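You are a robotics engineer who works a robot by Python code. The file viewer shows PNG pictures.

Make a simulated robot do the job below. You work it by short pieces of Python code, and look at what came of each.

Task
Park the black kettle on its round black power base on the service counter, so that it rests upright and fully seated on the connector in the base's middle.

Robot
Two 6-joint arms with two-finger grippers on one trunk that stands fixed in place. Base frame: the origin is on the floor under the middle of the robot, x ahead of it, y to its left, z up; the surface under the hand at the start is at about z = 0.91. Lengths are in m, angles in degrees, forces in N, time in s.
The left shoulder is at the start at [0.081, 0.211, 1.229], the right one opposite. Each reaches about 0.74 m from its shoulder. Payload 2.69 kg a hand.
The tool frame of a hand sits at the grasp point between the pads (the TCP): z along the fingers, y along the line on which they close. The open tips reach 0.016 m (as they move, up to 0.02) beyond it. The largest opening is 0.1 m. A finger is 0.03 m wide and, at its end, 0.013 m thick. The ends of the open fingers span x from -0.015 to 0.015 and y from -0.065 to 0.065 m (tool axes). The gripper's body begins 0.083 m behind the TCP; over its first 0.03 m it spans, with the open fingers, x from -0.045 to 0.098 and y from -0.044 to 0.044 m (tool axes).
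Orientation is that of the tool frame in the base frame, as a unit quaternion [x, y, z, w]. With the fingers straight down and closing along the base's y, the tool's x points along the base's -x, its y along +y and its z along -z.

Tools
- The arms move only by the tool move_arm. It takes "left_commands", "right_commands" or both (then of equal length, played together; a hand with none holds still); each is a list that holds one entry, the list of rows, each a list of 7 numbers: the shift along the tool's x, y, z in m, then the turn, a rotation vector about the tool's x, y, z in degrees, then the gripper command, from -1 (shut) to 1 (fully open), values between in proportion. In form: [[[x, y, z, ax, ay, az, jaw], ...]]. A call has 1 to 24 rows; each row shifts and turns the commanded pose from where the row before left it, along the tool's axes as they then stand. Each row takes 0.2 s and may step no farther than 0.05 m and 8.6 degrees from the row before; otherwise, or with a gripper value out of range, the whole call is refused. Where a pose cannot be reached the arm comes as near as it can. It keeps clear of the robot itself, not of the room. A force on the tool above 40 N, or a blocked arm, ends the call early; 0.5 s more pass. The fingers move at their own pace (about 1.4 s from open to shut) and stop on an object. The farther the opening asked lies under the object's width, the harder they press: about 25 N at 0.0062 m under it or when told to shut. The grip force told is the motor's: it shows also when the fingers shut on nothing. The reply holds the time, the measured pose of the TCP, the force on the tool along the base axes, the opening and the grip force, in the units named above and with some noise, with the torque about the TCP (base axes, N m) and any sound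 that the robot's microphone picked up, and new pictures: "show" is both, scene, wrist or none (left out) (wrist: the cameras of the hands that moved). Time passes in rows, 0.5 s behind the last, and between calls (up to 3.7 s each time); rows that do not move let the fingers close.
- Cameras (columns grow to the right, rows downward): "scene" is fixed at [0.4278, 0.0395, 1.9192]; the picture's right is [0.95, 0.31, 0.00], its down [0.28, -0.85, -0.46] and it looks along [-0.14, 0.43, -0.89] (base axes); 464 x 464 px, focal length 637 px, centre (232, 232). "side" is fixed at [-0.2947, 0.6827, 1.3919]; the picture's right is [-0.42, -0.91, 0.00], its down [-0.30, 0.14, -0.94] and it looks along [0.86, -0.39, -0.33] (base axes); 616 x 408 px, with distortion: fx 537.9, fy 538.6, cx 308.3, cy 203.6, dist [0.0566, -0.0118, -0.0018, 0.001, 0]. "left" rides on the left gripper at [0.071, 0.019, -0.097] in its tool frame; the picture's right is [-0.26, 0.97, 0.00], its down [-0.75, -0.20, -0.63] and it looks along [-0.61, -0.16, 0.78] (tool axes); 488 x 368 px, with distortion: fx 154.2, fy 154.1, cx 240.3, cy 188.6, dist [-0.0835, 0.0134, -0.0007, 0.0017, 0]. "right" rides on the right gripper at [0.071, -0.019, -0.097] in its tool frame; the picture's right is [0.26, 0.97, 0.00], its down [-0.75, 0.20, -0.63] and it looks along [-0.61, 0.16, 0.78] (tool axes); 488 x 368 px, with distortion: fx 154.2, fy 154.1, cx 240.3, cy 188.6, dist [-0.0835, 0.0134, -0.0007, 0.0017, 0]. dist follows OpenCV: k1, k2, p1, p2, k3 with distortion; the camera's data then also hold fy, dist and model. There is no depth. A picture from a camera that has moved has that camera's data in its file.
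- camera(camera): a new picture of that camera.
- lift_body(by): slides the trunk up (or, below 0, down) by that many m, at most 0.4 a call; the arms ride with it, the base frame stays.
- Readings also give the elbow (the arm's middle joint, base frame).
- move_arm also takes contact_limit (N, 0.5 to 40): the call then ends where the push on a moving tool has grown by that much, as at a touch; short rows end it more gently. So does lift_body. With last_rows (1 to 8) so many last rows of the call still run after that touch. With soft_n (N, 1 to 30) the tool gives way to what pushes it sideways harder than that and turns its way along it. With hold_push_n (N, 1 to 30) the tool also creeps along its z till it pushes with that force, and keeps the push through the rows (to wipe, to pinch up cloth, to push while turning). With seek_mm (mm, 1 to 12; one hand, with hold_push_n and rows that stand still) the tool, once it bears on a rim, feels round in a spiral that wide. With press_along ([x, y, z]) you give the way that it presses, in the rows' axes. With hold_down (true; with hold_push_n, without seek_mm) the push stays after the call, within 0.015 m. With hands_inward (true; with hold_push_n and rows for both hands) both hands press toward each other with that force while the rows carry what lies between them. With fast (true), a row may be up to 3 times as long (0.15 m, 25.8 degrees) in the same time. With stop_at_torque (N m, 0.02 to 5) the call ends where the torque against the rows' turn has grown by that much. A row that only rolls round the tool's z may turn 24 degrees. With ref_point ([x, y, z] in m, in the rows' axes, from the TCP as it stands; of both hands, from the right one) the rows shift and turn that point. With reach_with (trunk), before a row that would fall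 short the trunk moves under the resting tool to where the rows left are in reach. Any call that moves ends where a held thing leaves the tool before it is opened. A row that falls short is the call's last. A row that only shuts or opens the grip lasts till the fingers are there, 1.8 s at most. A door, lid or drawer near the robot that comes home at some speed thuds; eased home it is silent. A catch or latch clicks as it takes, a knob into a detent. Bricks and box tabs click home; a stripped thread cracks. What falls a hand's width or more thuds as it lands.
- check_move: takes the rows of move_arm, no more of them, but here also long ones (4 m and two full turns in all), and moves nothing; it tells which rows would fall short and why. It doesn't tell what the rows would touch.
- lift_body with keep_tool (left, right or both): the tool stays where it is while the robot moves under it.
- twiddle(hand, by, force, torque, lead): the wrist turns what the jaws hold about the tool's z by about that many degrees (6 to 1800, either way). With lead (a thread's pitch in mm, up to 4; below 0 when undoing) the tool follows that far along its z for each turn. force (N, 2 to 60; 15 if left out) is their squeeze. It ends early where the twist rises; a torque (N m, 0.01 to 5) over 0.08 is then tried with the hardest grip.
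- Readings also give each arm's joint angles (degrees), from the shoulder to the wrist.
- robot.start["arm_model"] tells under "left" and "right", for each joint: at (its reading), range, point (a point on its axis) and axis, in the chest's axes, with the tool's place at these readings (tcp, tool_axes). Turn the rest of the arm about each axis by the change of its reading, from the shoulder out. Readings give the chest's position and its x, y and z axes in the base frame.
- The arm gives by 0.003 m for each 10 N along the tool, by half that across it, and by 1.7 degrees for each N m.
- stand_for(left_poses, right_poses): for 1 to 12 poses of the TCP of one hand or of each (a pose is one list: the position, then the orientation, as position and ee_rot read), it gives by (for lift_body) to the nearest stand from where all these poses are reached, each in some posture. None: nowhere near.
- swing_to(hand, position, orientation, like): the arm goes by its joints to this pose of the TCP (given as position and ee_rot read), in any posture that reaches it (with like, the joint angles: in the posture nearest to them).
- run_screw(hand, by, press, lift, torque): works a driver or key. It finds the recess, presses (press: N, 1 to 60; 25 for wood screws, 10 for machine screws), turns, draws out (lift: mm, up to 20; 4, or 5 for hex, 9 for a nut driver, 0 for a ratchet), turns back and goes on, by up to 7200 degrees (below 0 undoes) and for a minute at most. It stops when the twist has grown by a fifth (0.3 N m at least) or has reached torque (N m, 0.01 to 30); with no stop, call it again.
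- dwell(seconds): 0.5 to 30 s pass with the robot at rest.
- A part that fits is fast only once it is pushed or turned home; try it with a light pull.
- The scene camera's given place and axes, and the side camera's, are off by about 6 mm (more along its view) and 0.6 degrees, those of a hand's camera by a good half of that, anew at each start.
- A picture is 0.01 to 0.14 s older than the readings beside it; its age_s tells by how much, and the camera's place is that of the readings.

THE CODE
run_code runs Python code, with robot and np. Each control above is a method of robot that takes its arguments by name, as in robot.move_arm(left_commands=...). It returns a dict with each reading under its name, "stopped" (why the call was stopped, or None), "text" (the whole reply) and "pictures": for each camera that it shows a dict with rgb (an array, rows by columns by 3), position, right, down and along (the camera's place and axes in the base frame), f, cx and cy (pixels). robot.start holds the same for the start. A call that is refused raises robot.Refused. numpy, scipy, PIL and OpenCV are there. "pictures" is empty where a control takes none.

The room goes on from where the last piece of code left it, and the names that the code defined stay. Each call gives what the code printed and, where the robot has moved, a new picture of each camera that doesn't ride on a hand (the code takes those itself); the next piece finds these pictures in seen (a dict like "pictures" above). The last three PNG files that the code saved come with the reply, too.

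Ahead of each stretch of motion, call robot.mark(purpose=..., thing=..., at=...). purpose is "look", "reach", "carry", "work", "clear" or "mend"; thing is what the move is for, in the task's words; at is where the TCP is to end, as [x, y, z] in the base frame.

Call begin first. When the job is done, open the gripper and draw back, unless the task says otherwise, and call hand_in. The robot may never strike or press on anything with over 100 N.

Request:
begin()

```text
The code runs in /workdir/runs/start0.
time_s: 0.0
left_position: [0.1934, 0.2573, 1.3336]
left_ee_rot: [0.0, 1.0, 0.0, -0.001]
left_force: [0.1, 0.0, 0.1]
left_torque: [-0.01, -0.01, 0.03]
left_grip_width: 0.1002
left_gripper_force: 0.1
left_joint angles: [33.7, 145.6, 0.0, 108.8, -27.1, 105.6, -158.9]
left_elbow: [0.0041, 0.3773, 1.4524]
right_position: [0.5268, 0.0558, 1.1643]
right_ee_rot: [0.0, 1.0, 0.0, -0.001]
right_force: [0.2, -0.7, -0.1]
right_torque: [-0.01, -0.02, 0.0]
right_grip_width: 0.0999
right_gripper_force: 0.0
right_joint angles: [101.2, -1.5, 0.0, 20.6, -158.1, 114.0, -151.2]
right_elbow: [0.351, -0.0944, 1.2951]
trunk travel left (down, up): [-0.784, 0.156]
chest position: [-0.0013, -0.0007, 1.227]
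chest axes: [[1.0, -0.0002, -0.0001], [0.0002, 1.0, -0.0002], [0.0001, 0.0002, 1.0]]
at 0 s; pictures: scene, side
```

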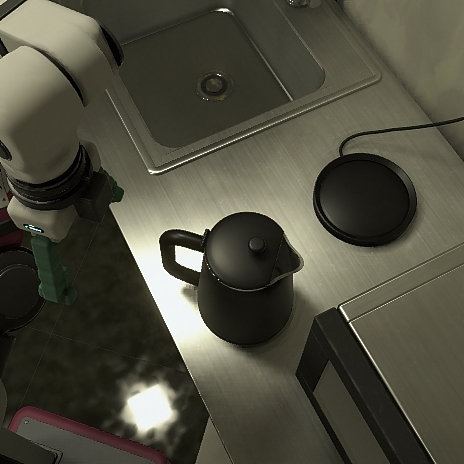

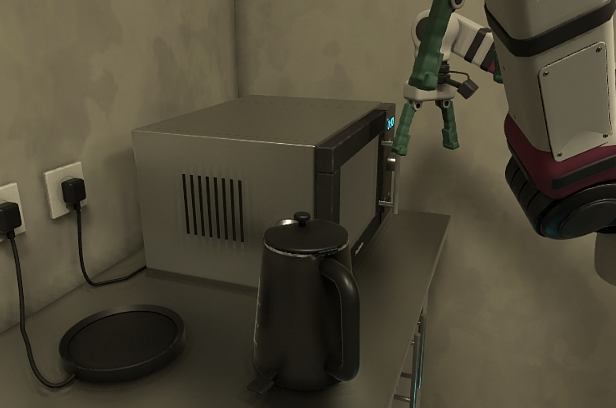

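```python
from PIL import Image
import cv2, json
print(robot.start.keys())
for k,v in robot.start['pictures'].items():
    print(k,{a:b for a,b in v.items() if a!='rgb'})
print(robot.start['arm_model'])
def up(rgb,name,box=None,s=3,g=1.0):
    im=Image.fromarray((255*(np.asarray(rgb)/255.)**g).astype(np.uint8))
    if box: im=im.crop(box)
    im=im.resize((int(im.width*s),int(im.height*s)),Image.BICUBIC); im.save(name)
P0=robot.start['pictures']
up(P0['scene']['rgb'],'a.png',(140,120,440,380),4,0.6)
up(P0['side']['rgb'],'b.png',(30,190,400,408),3.5,0.6)
c=robot.camera(camera='left')
print(c.keys())
L0=c['pictures']['left']
print({a:b for a,b in L0.items() if a!='rgb'})
up(L0['rgb'],'c.png',None,2.5,0.7)
```

```text
dict_keys(['stopped', 'text', 'time_s', 'left_position', 'left_ee_rot', 'left_force', 'left_torque', 'left_grip_width', 'left_gripper_force', 'left_joint angles', 'left_elbow', 'right_position', 'right_ee_rot', 'right_force', 'right_torque', 'right_grip_width', 'right_gripper_force', 'right_joint angles', 'right_elbow', 'trunk travel left (down, up)', 'chest position', 'chest axes', 'pictures', 'arm_model'])
scene {'position': array([0.4278, 0.0395, 1.9192]), 'right': array([0.9502, 0.3116, 0.    ]), 'down': array([ 0.2774, -0.8458, -0.4557]), 'along': array([-0.142 ,  0.433 , -0.8901]), 'f': 637.4, 'cx': 232.0, 'cy': 232.0, 'age_s': 0.11}
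right {'position': array([0.4542, 0.038 , 1.2614]), 'right': array([-2.579e-01,  9.662e-01,  3.000e-04]), 'down': array([0.7518, 0.2005, 0.6282]), 'along': array([ 0.6069,  0.1622, -0.7781]), 'f': 154.2, 'cx': 240.3, 'cy': 188.6, 'fy': 154.1, 'dist': array([-0.0835,  0.0134, -0.0007,  0.0017,  0.    ]), 'model': 'radial', 'age_s': 0.097}
left {'position': array([0.1223, 0.2778, 1.432 ]), 'right': array([2.576e-01, 9.663e-01, 7.000e-04]), 'down': array([ 0.7509, -0.2006,  0.6293]), 'along': array([ 0.6082, -0.1616, -0.7772]), 'f': 154.2, 'cx': 240.3, 'cy': 188.6, 'fy': 154.1, 'dist': array([-0.0835,  0.0134, -0.0007,  0.0017,  0.    ]), 'model': 'radial', 'age_s': 0.094}
side {'position': array([-0.2947,  0.6827,  1.3919]), 'right': array([-0.418 , -0.9085,  0.    ]), 'down': array([-0.3008,  0.1384, -0.9436]), 'along': array([ 0.8572, -0.3944, -0.3311]), 'f': 537.9, 'cx': 308.3, 'cy': 203.6, 'fy': 538.6, 'dist': array([ 0.0566, -0.0118, -0.0018,  0.001 ,  0.    ]), 'model': 'radial', 'age_s': 0.099}
{'left': {'at': [33.73, 145.58, 0.0, 108.82, -27.12, 105.56, -158.86], 'range': [[-66.0, 170.0], [-23.0, 147.0], [0.0, 0.0], [2.0, 144.0], [-164.0, 164.0], [-115.0, 115.0], [-172.0, 172.0]], 'point': [[0.0698, 0.1478, 0.0001], [0.0804, 0.2111, 0.0032], [0.0506, 0.2625, 0.0657], [0.0041, 0.378, 0.2263], [0.0701, 0.3659, 0.2702], [0.1934, 0.2572, 0.3131], [0.1934, 0.2572, 0.2581]], 'axis': [[0.0, -0.9553, -0.2957], [0.8316, -0.1642, 0.5306], [0.0, 0.0, 0.0], [0.4353, 0.786, -0.439], [-0.8984, 0.3477, -0.2683], [0.3608, 0.9326, 0.0002], [-0.0001, -0.0002, 1.0]], 'slides': [False, False, False, False, False, False, False], 'tcp': [0.1934, 0.2572, 0.1081], 'tool_axes': [[-1.0, 0.0002, -0.0001], [0.0002, 1.0, 0.0002], [0.0001, 0.0002, -1.0]]}, 'right': {'at': [101.19, -1.51, 0.0, 20.62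, -158.12, 114.03, -151.2], 'range': [[-66.0, 170.0], [-23.0, 147.0], [0.0, 0.0], [2.0, 144.0], [-164.0, 164.0], [-115.0, 115.0], [-172.0, 172.0]], 'point': [[0.0698, -0.1482, 0.0], [0.0885, -0.2057, 0.0217], [0.1686, -0.1746, 0.0287], [0.3504, -0.094, 0.0708], [0.4248, -0.0649, 0.078], [0.5256, 0.0553, 0.1431], [0.5255, 0.0553, 0.0881]], 'axis': [[0.0, -0.9554, 0.2954], [0.1942, -0.2898, -0.9372], [0.0, 0.0, 0.0], [0.3145, -0.8866, 0.3393], [0.8013, 0.4396, 0.4059], [-0.4815, 0.8765, 0.0014], [-0.002, 0.0005, -1.0]], 'slides': [False, False, False, False, False, False, False], 'tcp': [0.5252, 0.0554, -0.0619], 'tool_axes': [[-1.0, 0.0003, 0.002], [0.0003, 1.0, 0.0005], [-0.002, 0.0005, -1.0]]}}
dict_keys(['stopped', 'text', 'taken', 'pictures'])
{'position': array([0.1223, 0.2778, 1.432 ]), 'right': array([2.576e-01, 9.663e-01, 7.000e-04]), 'down': array([ 0.7509, -0.2006,  0.6293]), 'along': array([ 0.6082, -0.1616, -0.7772]), 'f': 154.2, 'cx': 240.3, 'cy': 188.6, 'fy': 154.1, 'dist': array([-0.0835,  0.0134, -0.0007,  0.0017,  0.    ]), 'model': 'radial', 'age_s': 0.094}
at 0 s; pictures: a.png, b.png, c.png
```

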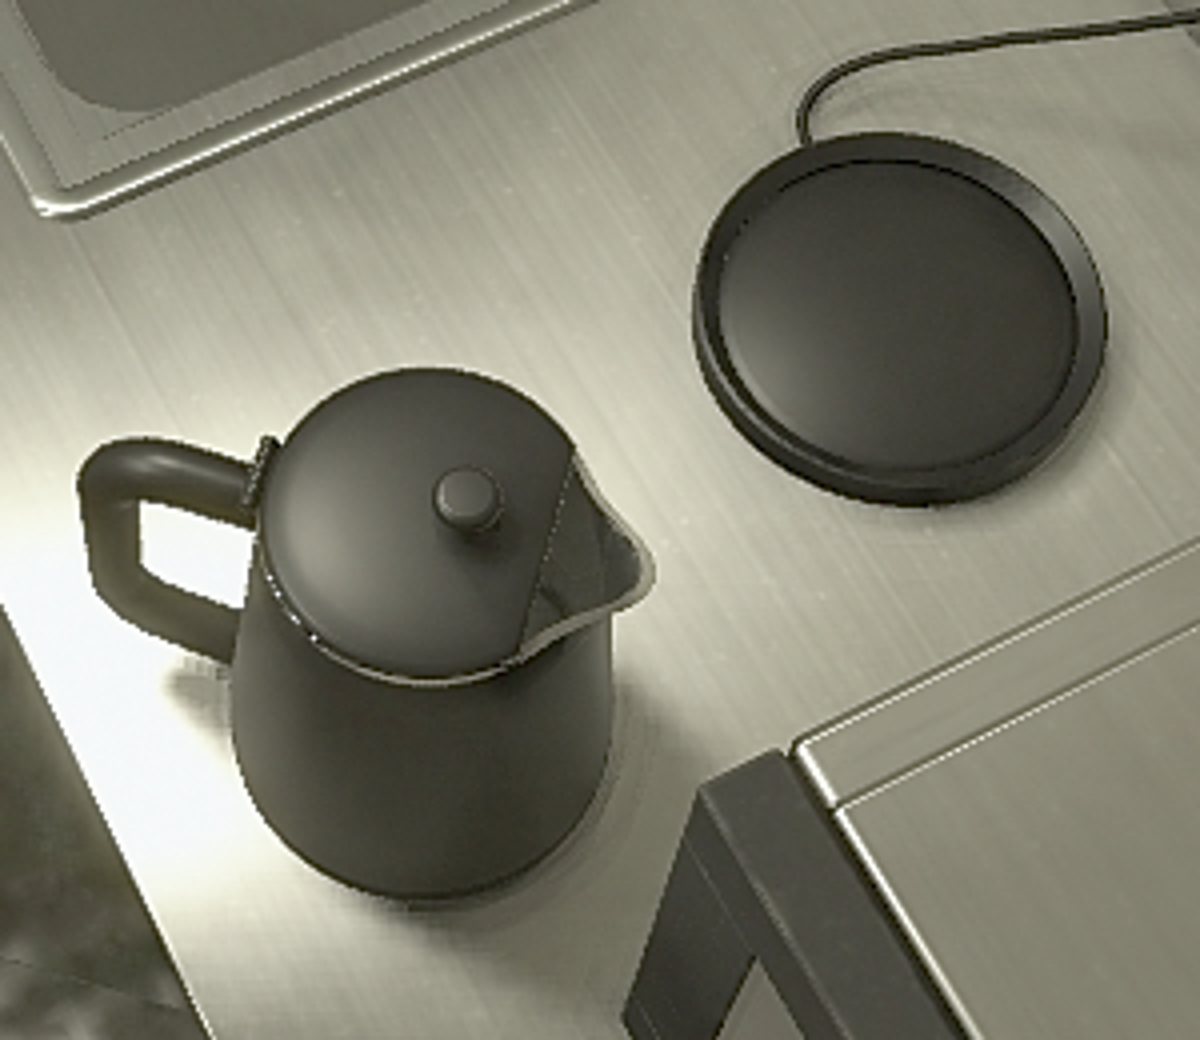

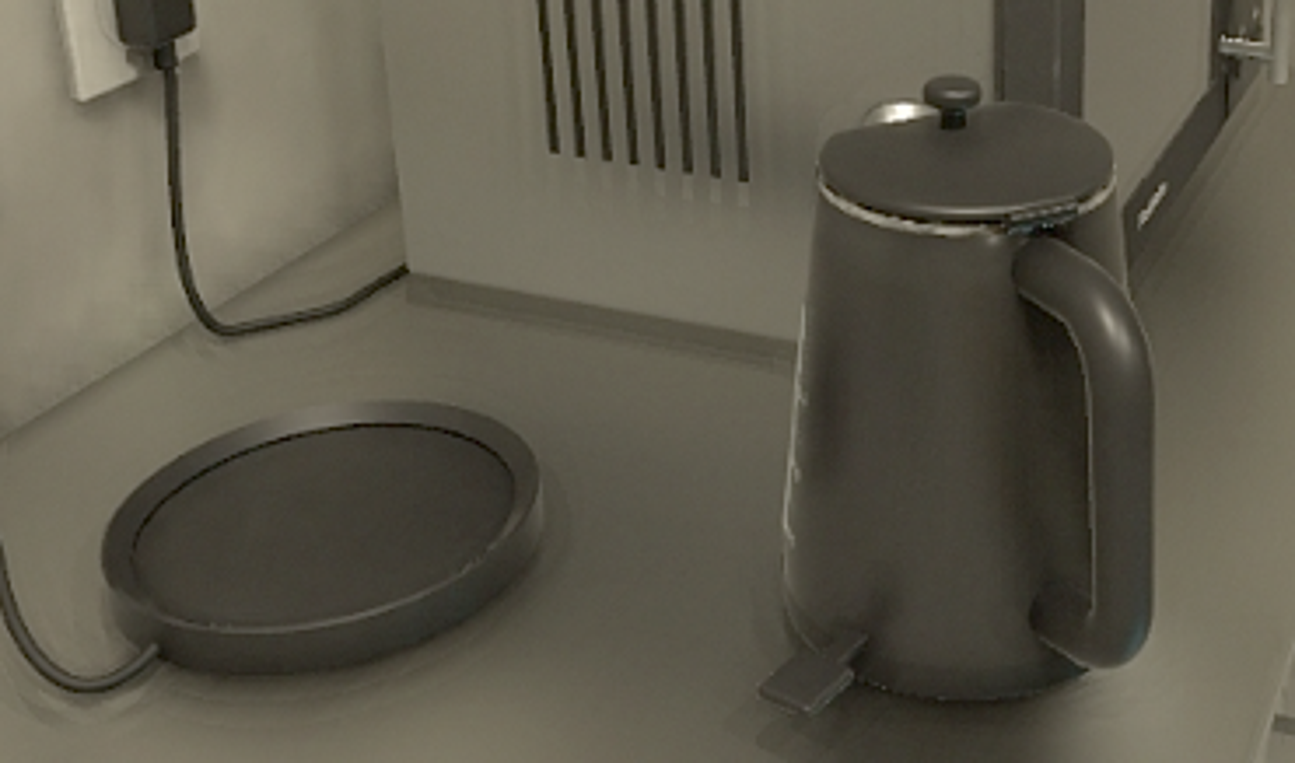

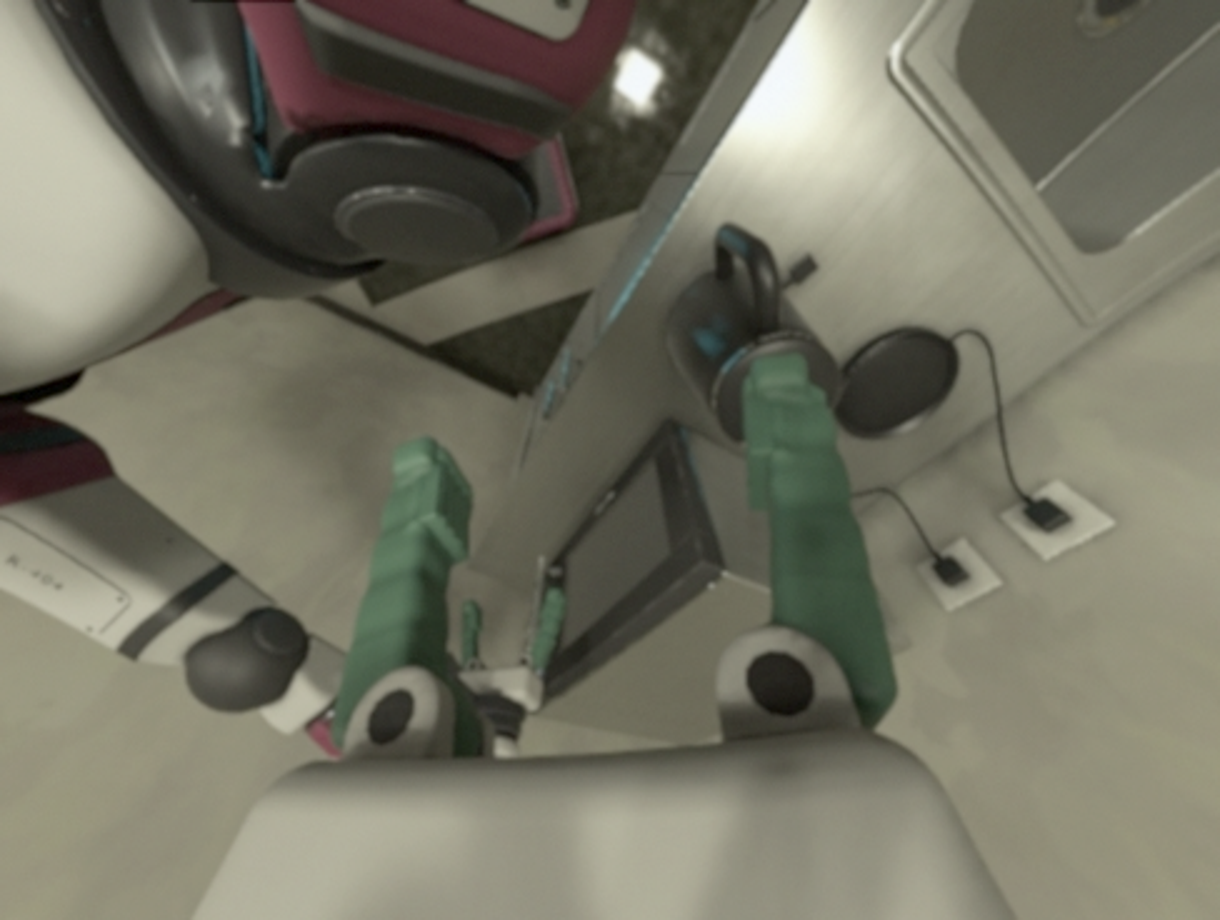

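```python
from scipy.spatial.transform import Rotation as R
from scipy.optimize import least_squares
np.set_printoptions(precision=4,suppress=True)
def KD(c):
    K=np.array([[c['f'],0,c['cx']],[0,c.get('fy',c['f']),c['cy']],[0,0,1.]])
    return K,np.array(c.get('dist',np.zeros(5)),float)
def CR(c):
    M=np.array([c['right'],c['down'],c['along']],float)
    u,s,vt=np.linalg.svd(M); return u@vt
def proj(c,P):
    P=np.atleast_2d(P); K,D=KD(c)
    Q=(P-c['position'])@CR(c).T
    return cv2.projectPoints(Q.reshape(-1,1,3),np.zeros(3),np.zeros(3),K,D)[0].reshape(-1,2)
def ray(c,uv):
    K,D=KD(c)
    p=cv2.undistortPointsIter(np.array(uv,float).reshape(-1,1,2),K,D,None,None,(3,100,1e-9)).reshape(-1,2)
    d=np.c_[p,np.ones(len(p))]@CR(c)
    return d/np.linalg.norm(d,axis=1)[:,None]
def onz(c,uv,z):
    d=ray(c,uv); t=(z-c['position'][2])/d[:,2]; return c['position']+d*t[:,None]
def tri(obs):
    A=np.zeros((3,3));b=np.zeros(3)
    for c,uv in obs:
        d=ray(c,uv)[0]; M=np.eye(3)-np.outer(d,d); A+=M; b+=M@c['position']
    p=np.linalg.solve(A,b)
    return p,[proj(c,p)[0]-uv for c,uv in obs]
S=P0['scene'];D_=P0['side']
# -0.5: pixel-centre convention unknown
sa=lambda x,y:np.array([140+x/4,120+y/4])
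sb=lambda x,y:np.array([30+x/3.5,190+y/3.5])
sc=lambda x,y:np.array([x/2.5,y/2.5])
print('knob',tri([(S,sa(467,494)),(D_,sb(952,88))]))
print('hinge',tri([(S,sa(258,472)),(D_,sb(1043,216))]))
print('cord',tri([(S,sa(806,146)),(D_,sb(158,652))]))
print('mw top corner',tri([(S,sa(797,745)),(D_,np.array([315,147]))]))
print('spout',tri([(S,sa(655,573)),(D_,sb(885,101))]))
print('lever',tri([(L0,sc(803,268)),(D_,sb(805,680))]))
for z in (0.91,0.92,0.93,0.94):
    print(z,onz(S,[sa(897,315)],z),onz(D_,[sb(325,522)],z),onz(L0,[sc(897,382)],z))
print('counter edge',onz(S,[(100,200),(160,320),(208,415)],0.91))
print('sink corner',tri([(S,np.array([153,172])),(L0,sc(893,62))]))
R0=robot.camera(camera='right')['pictures']['right']
up(R0['rgb'],'c.png',None,2.5,0.7)
up(S['rgb'],'a.png',None,2.5,0.6)
up(D_['rgb'],'b.png',None,2.2,0.6)
```

```text
knob (array([0.3375, 0.408 , 1.1358]), [array([-3.456 ,  3.3284]), array([-4.4899, -1.6713])])
hinge (array([0.2619, 0.4056, 1.1115]), [array([-3.289 ,  2.7791]), array([-4.6041, -1.459 ])])
cord (array([0.4102, 0.7206, 0.9289]), [array([-3.8087,  5.3966]), array([-8.264 , -3.7857])])
mw top corner (array([0.4629, 0.3295, 1.1962]), [array([-4.0761,  4.0606]), array([-4.0416, -1.6128])])
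spout (array([0.405 , 0.4108, 1.1081]), [array([-4.1132,  4.167 ]), array([-5.0687, -2.0426])])
lever (array([0.2724, 0.4916, 0.93  ]), [array([0.1483, 0.0989]), array([0.3411, 0.2262])])
0.91 [[0.4752 0.6706 0.91  ]] [[0.4916 0.641  0.91  ]] [[0.4775 0.6523 0.91  ]]
0.92 [[0.4747 0.6644 0.92  ]] [[0.4753 0.6419 0.92  ]] [[0.4707 0.6452 0.92  ]]
0.93 [[0.4742 0.6581 0.93  ]] [[0.4589 0.6428 0.93  ]] [[0.4639 0.638  0.93  ]]
0.94 [[0.4738 0.6519 0.94  ]] [[0.4426 0.6436 0.94  ]] [[0.4571 0.6308 0.94  ]]
counter edge [[0.0174 0.5177 0.91  ]
 [0.2043 0.3371 0.91  ]
 [0.3308 0.2159 0.91  ]]
sink corner (array([0.0982, 0.5798, 0.9358]), [array([-0.8392,  4.6873]), array([ 4.4825, -1.8378])])
at 0 s; pictures: c.png, a.png, b.png
```

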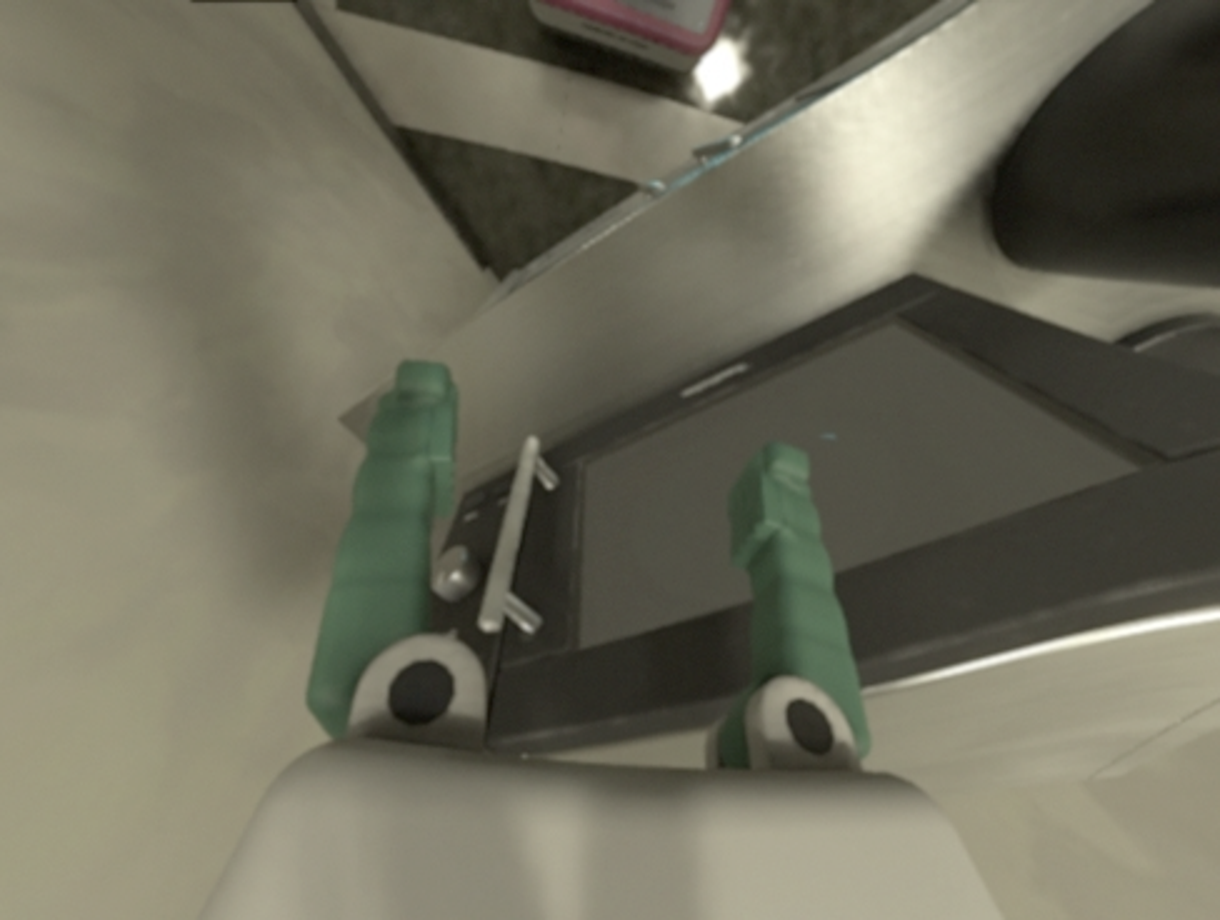

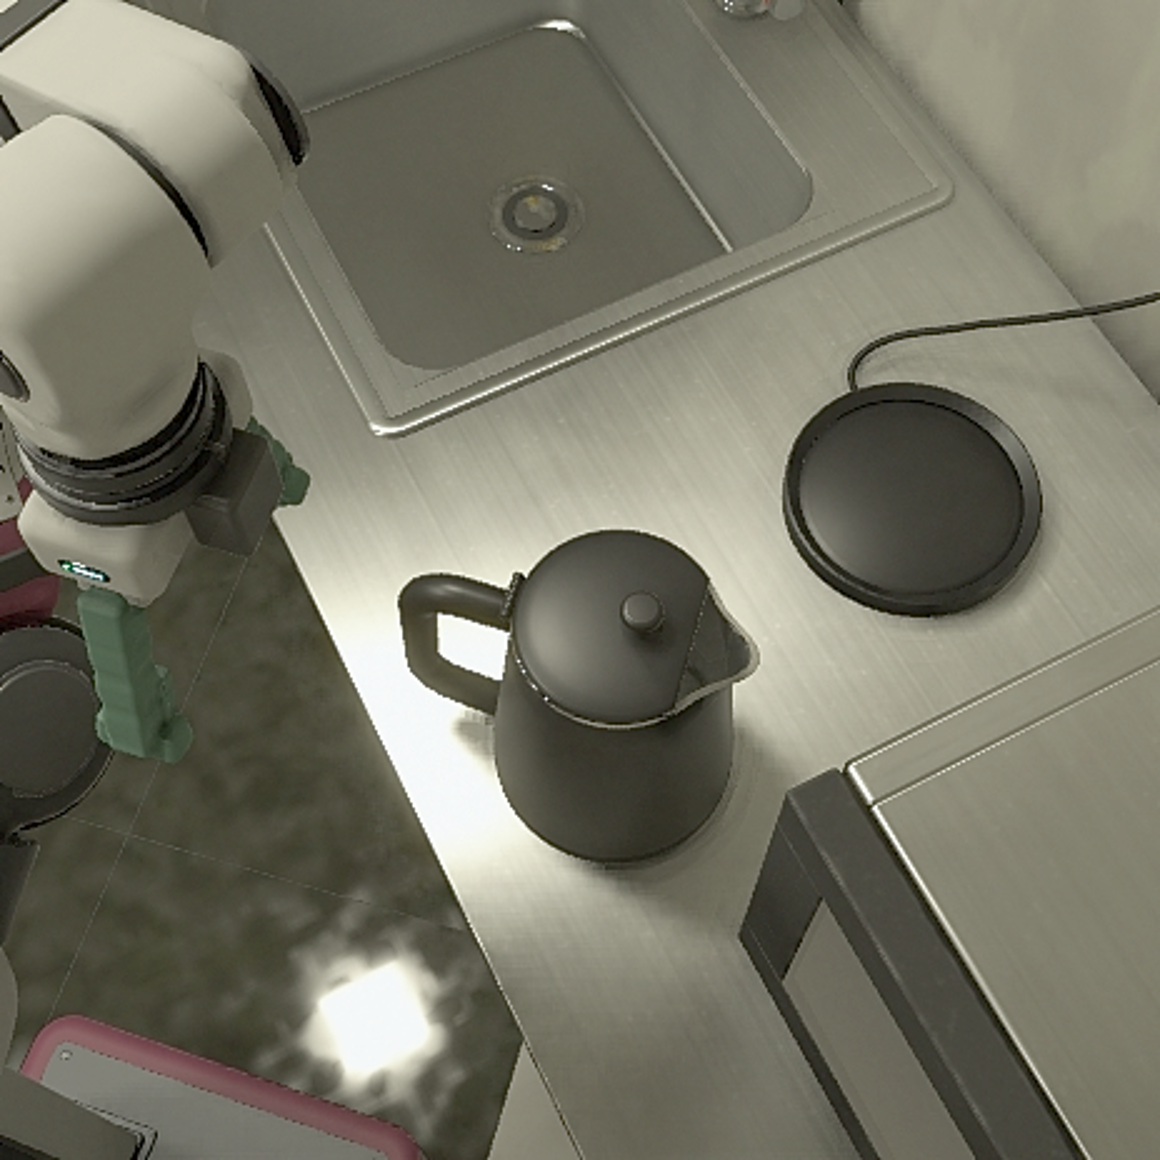

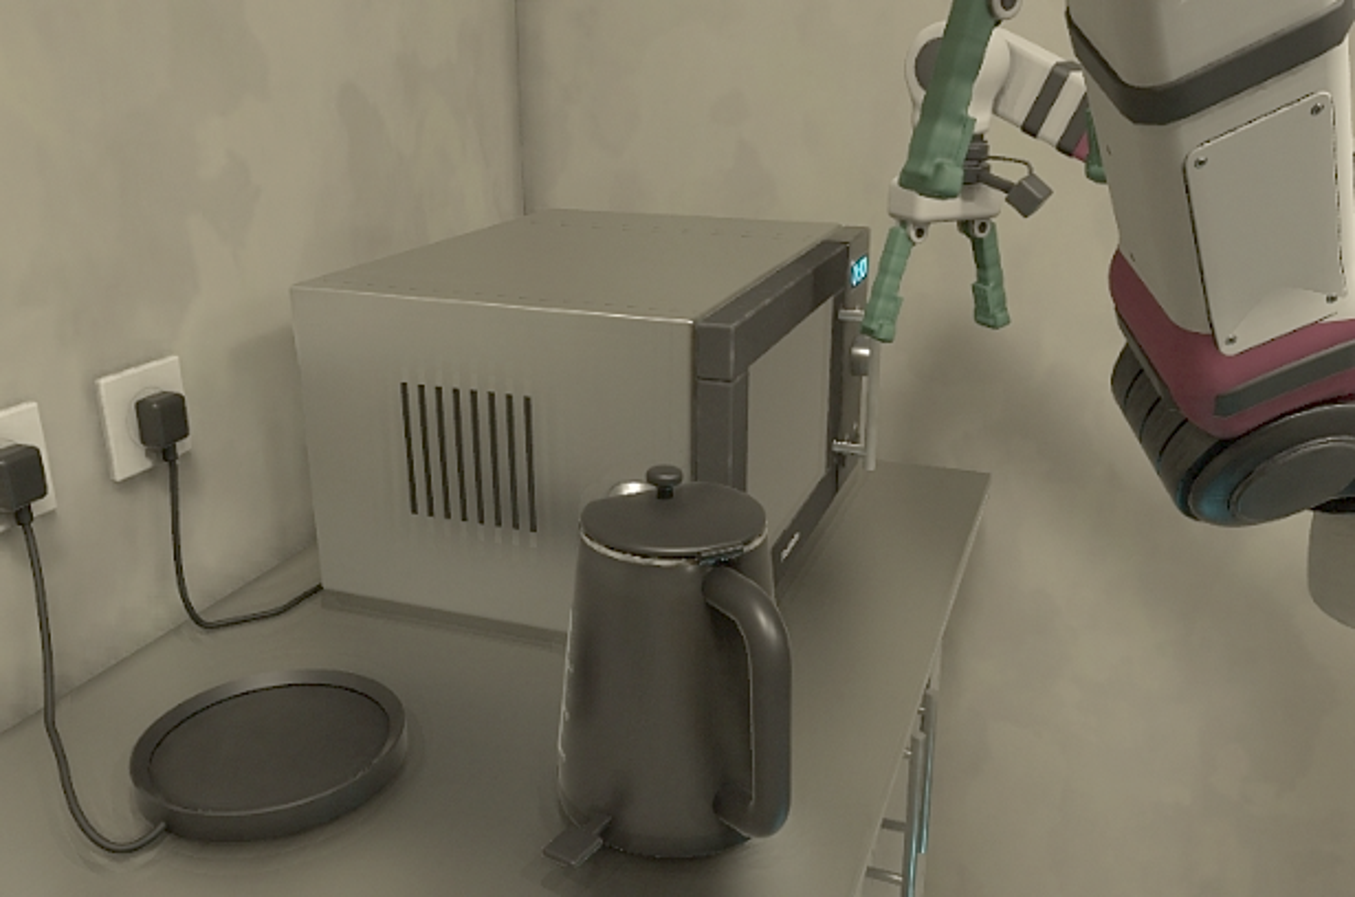

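```python
def avg(cam,n=8):
    ps=[robot.camera(camera=cam)['pictures'][cam] for i in range(n)]
    c=dict(ps[-1]); c['rgb']=np.mean([p['rgb'].astype(float) for p in ps],0)
    for k in ('position','right','down','along'): c[k]=np.mean([p[k] for p in ps],0)
    return c
S=avg('scene');D_=avg('side');L0=avg('left');R0=avg('right',4)
print(L0['position'],L0['right'],L0['down'])
def grid(c,name,box,s,g=0.6,lines=(),step=10,gain=1.0,pts=()):
    a=np.clip(gain*np.asarray(c['rgb'],float)/255.,0,1)**g*255
    a=a[box[1]:box[3],box[0]:box[2]]
    im=cv2.resize(a.astype(np.float32),None,fx=s,fy=s,interpolation=cv2.INTER_CUBIC).clip(0,255).astype(np.uint8).copy()
    if step:
        for x in range((box[0]//step+1)*step,box[2],step):
            X=int((x-box[0])*s); cv2.line(im,(X,0),(X,8),(255,255,0),1); cv2.putText(im,str(x),(X-12,20),0,0.35,(255,255,0),1)
        for y in range((box[1]//step+1)*step,box[3],step):
            Y=int((y-box[1])*s); cv2.line(im,(0,Y),(8,Y),(255,255,0),1); cv2.putText(im,str(y),(10,Y+4),0,0.35,(255,255,0),1)
    for P,col in lines:
        uv=(proj(c,P)-box[:2])*s
        for p in uv:
            if abs(p).max()<1e4: cv2.circle(im,(int(round(p[0])),int(round(p[1]))),1,col,-1)
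    for uv,col in pts:
        for p in (np.atleast_2d(uv)-box[:2])*s: cv2.circle(im,(int(round(p[0])),int(round(p[1]))),2,col,-1)
    if name: Image.fromarray(im).save(name)
    return im
grid(S,'a.png',(150,200,310,360),7,0.5)
grid(D_,'b.png',(235,200,375,405),6,0.7,gain=2)
grid(L0,'c.png',(250,75,400,195),8,0.6)
```

```text
[0.1223 0.2778 1.432 ] [0.2576 0.9663 0.0007] [ 0.7509 -0.2006  0.6293]
at 0 s; pictures: a.png, b.png, c.png
```

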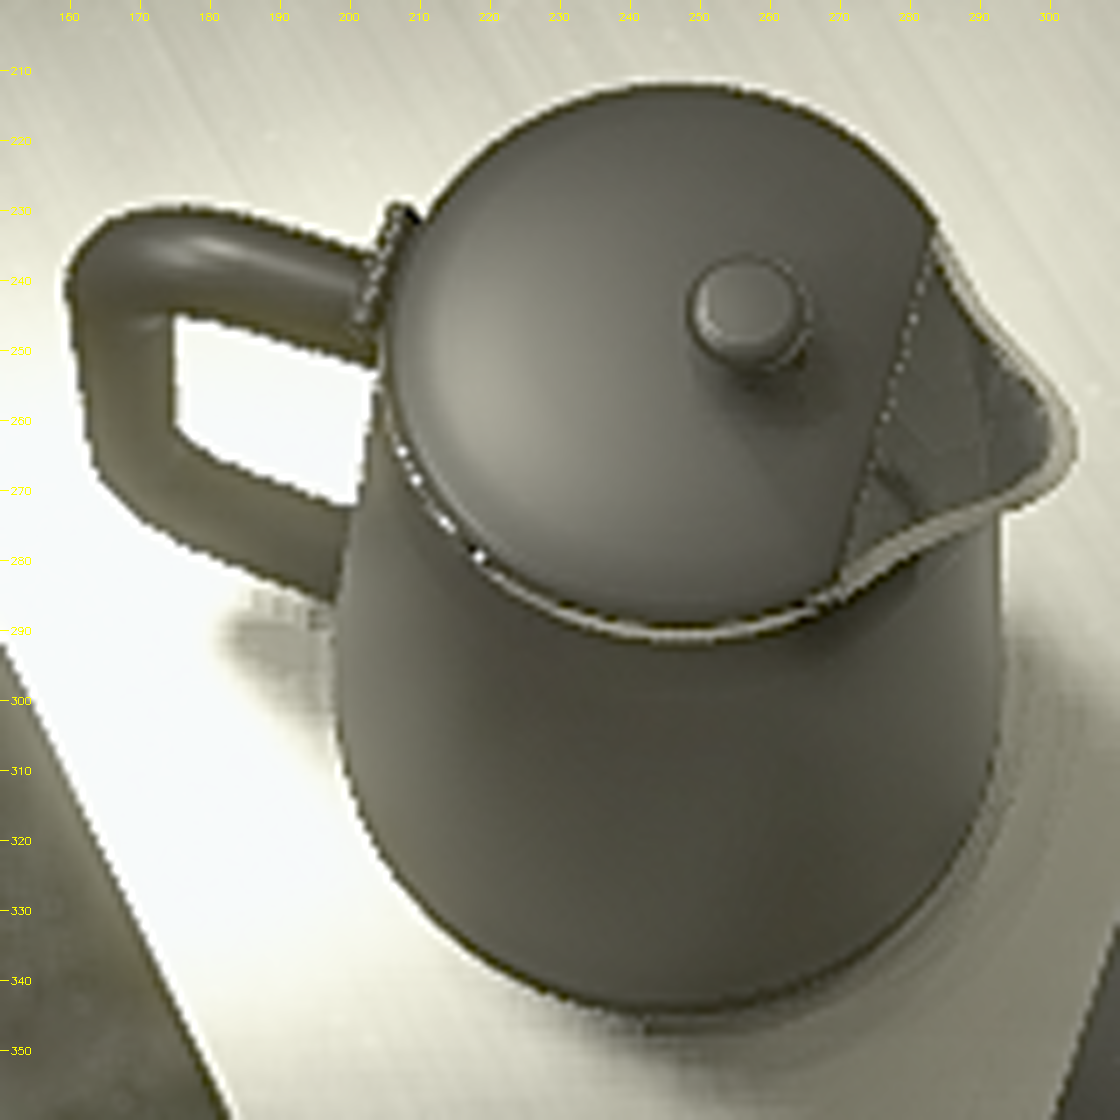

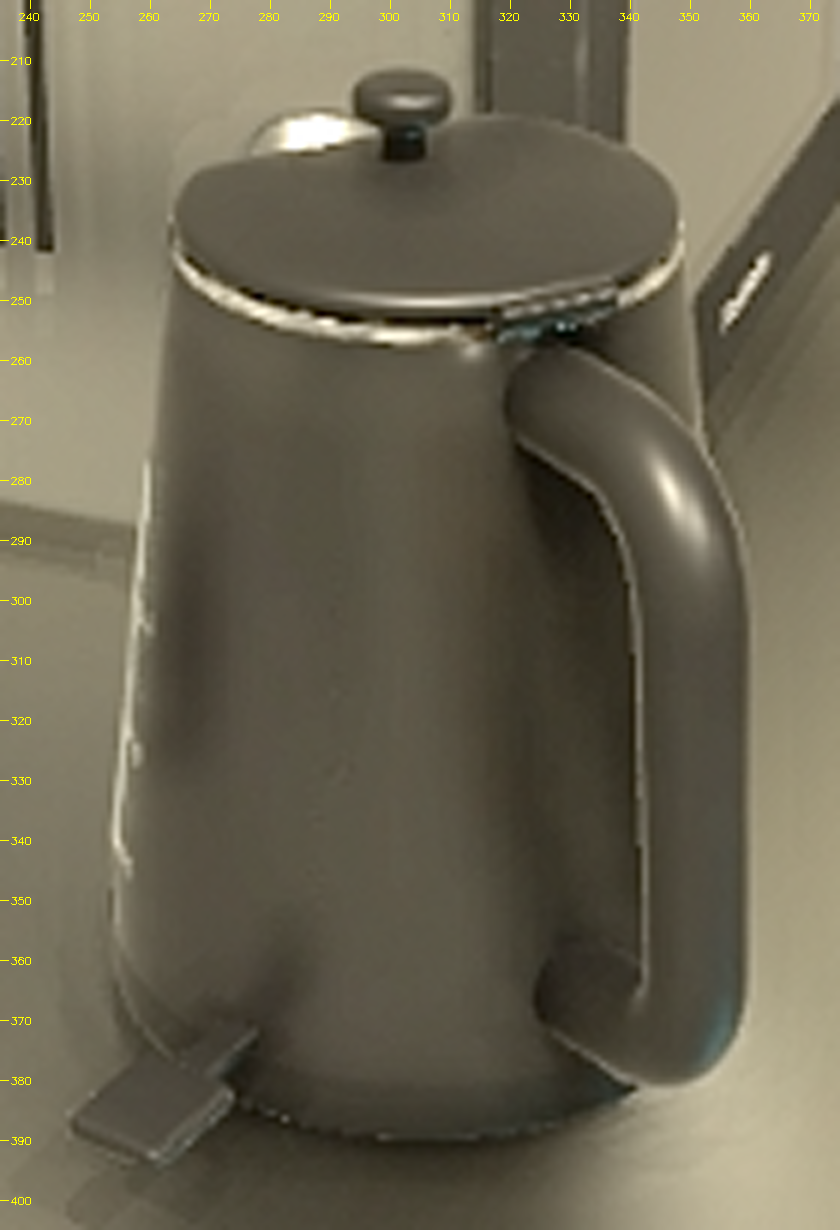

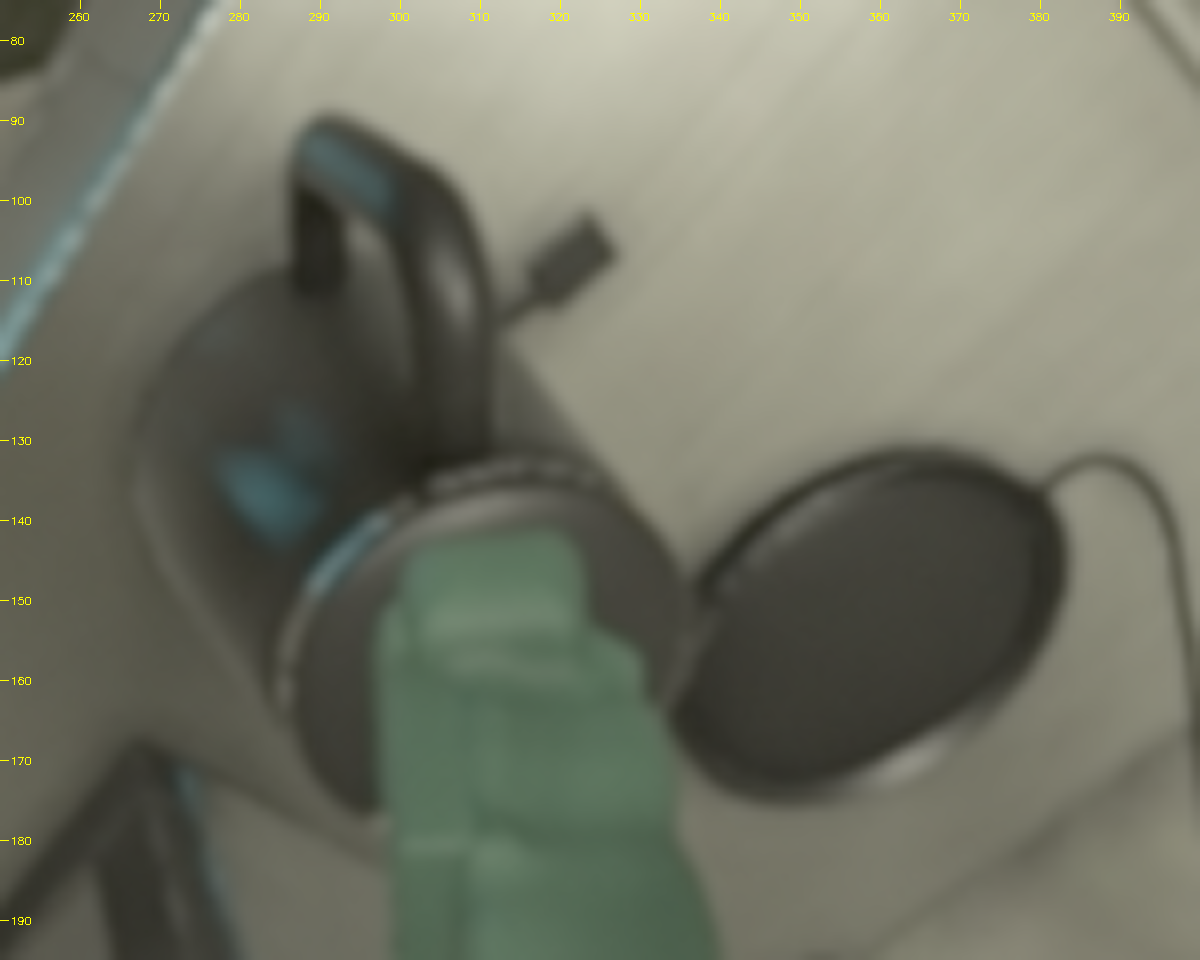

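```python
grid(S,'a.png',(300,135,430,260),8,0.5)
grid(D_,'b.png',(45,290,200,395),8,0.7,gain=2)
grid(D_,'c.png',(290,20,520,240),5,0.7,gain=1.5)
```

```text
at 0 s; pictures: a.png, b.png, c.png
```

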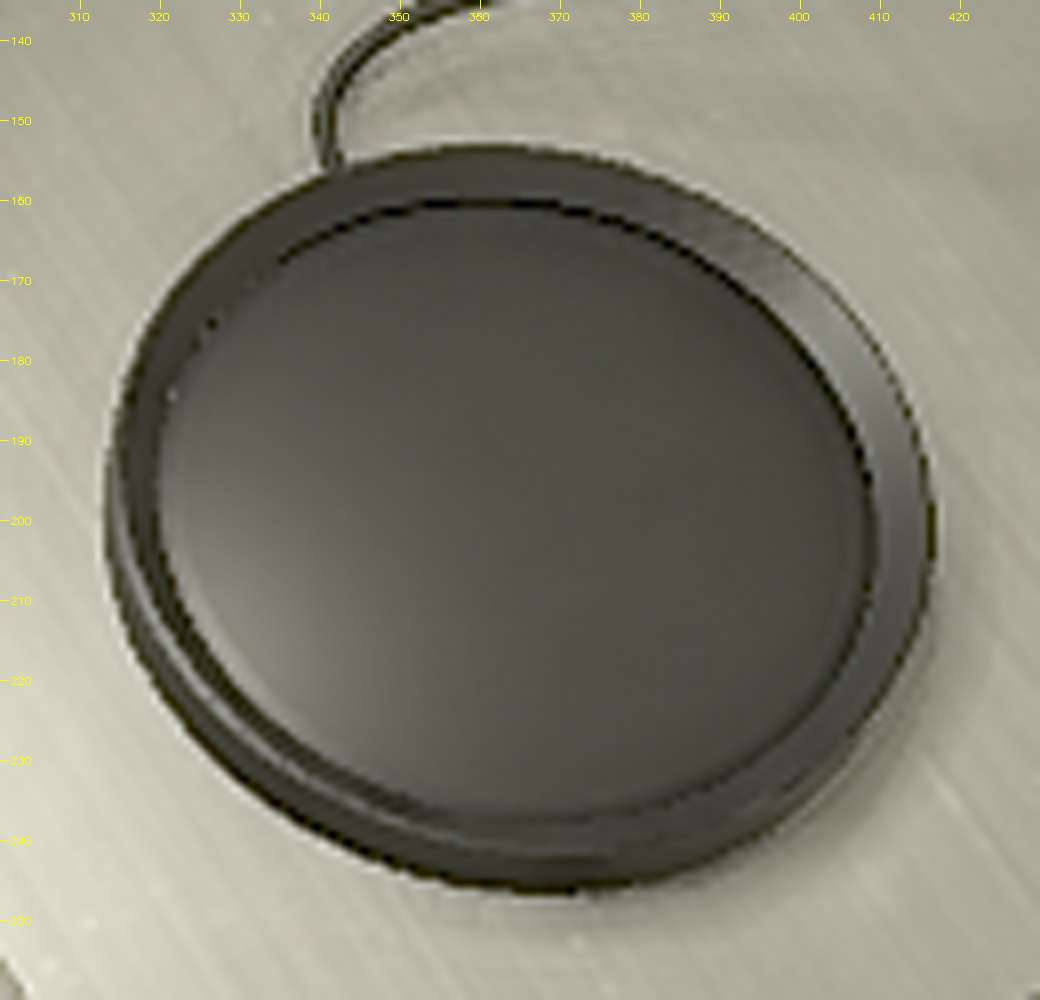

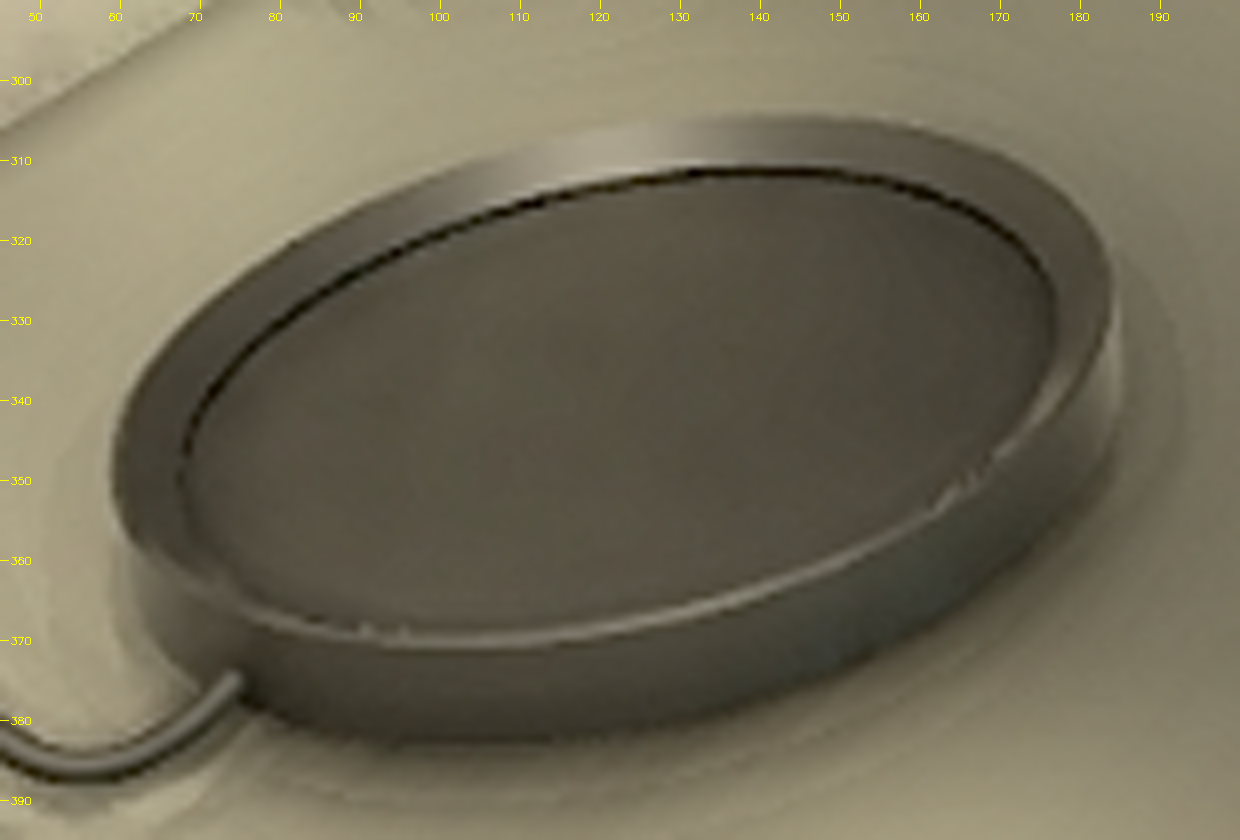

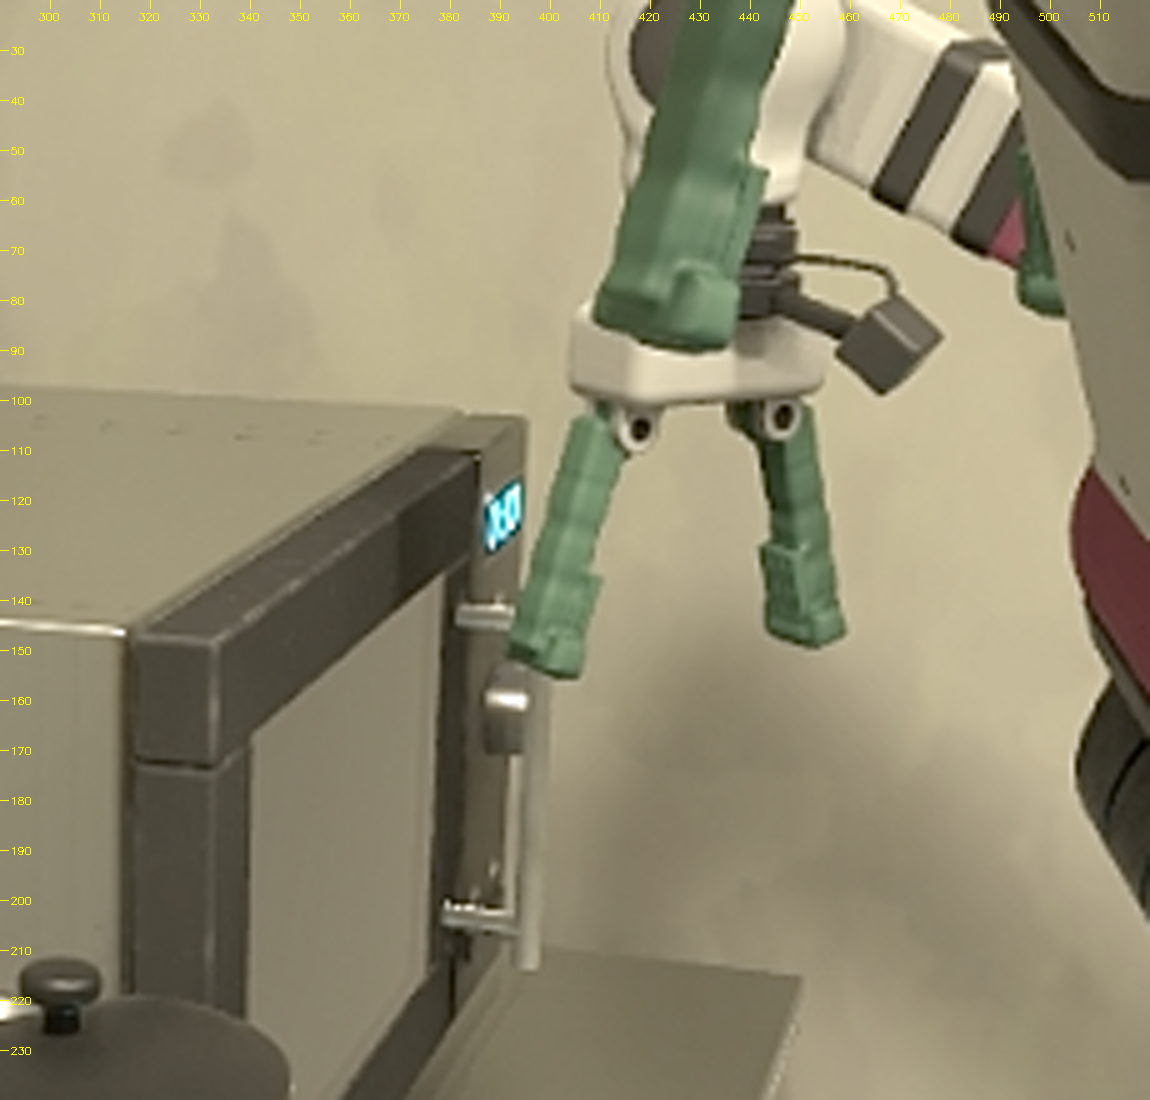

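```python
grid(L0,'a.png',(170,150,460,300),4.5,0.7)
grid(R0,'b.png',(120,90,488,310),3.6,0.7)
grid(S,'c.png',(280,290,400,410),7,0.6)
```

```text
at 0 s; pictures: a.png, b.png, c.png
```

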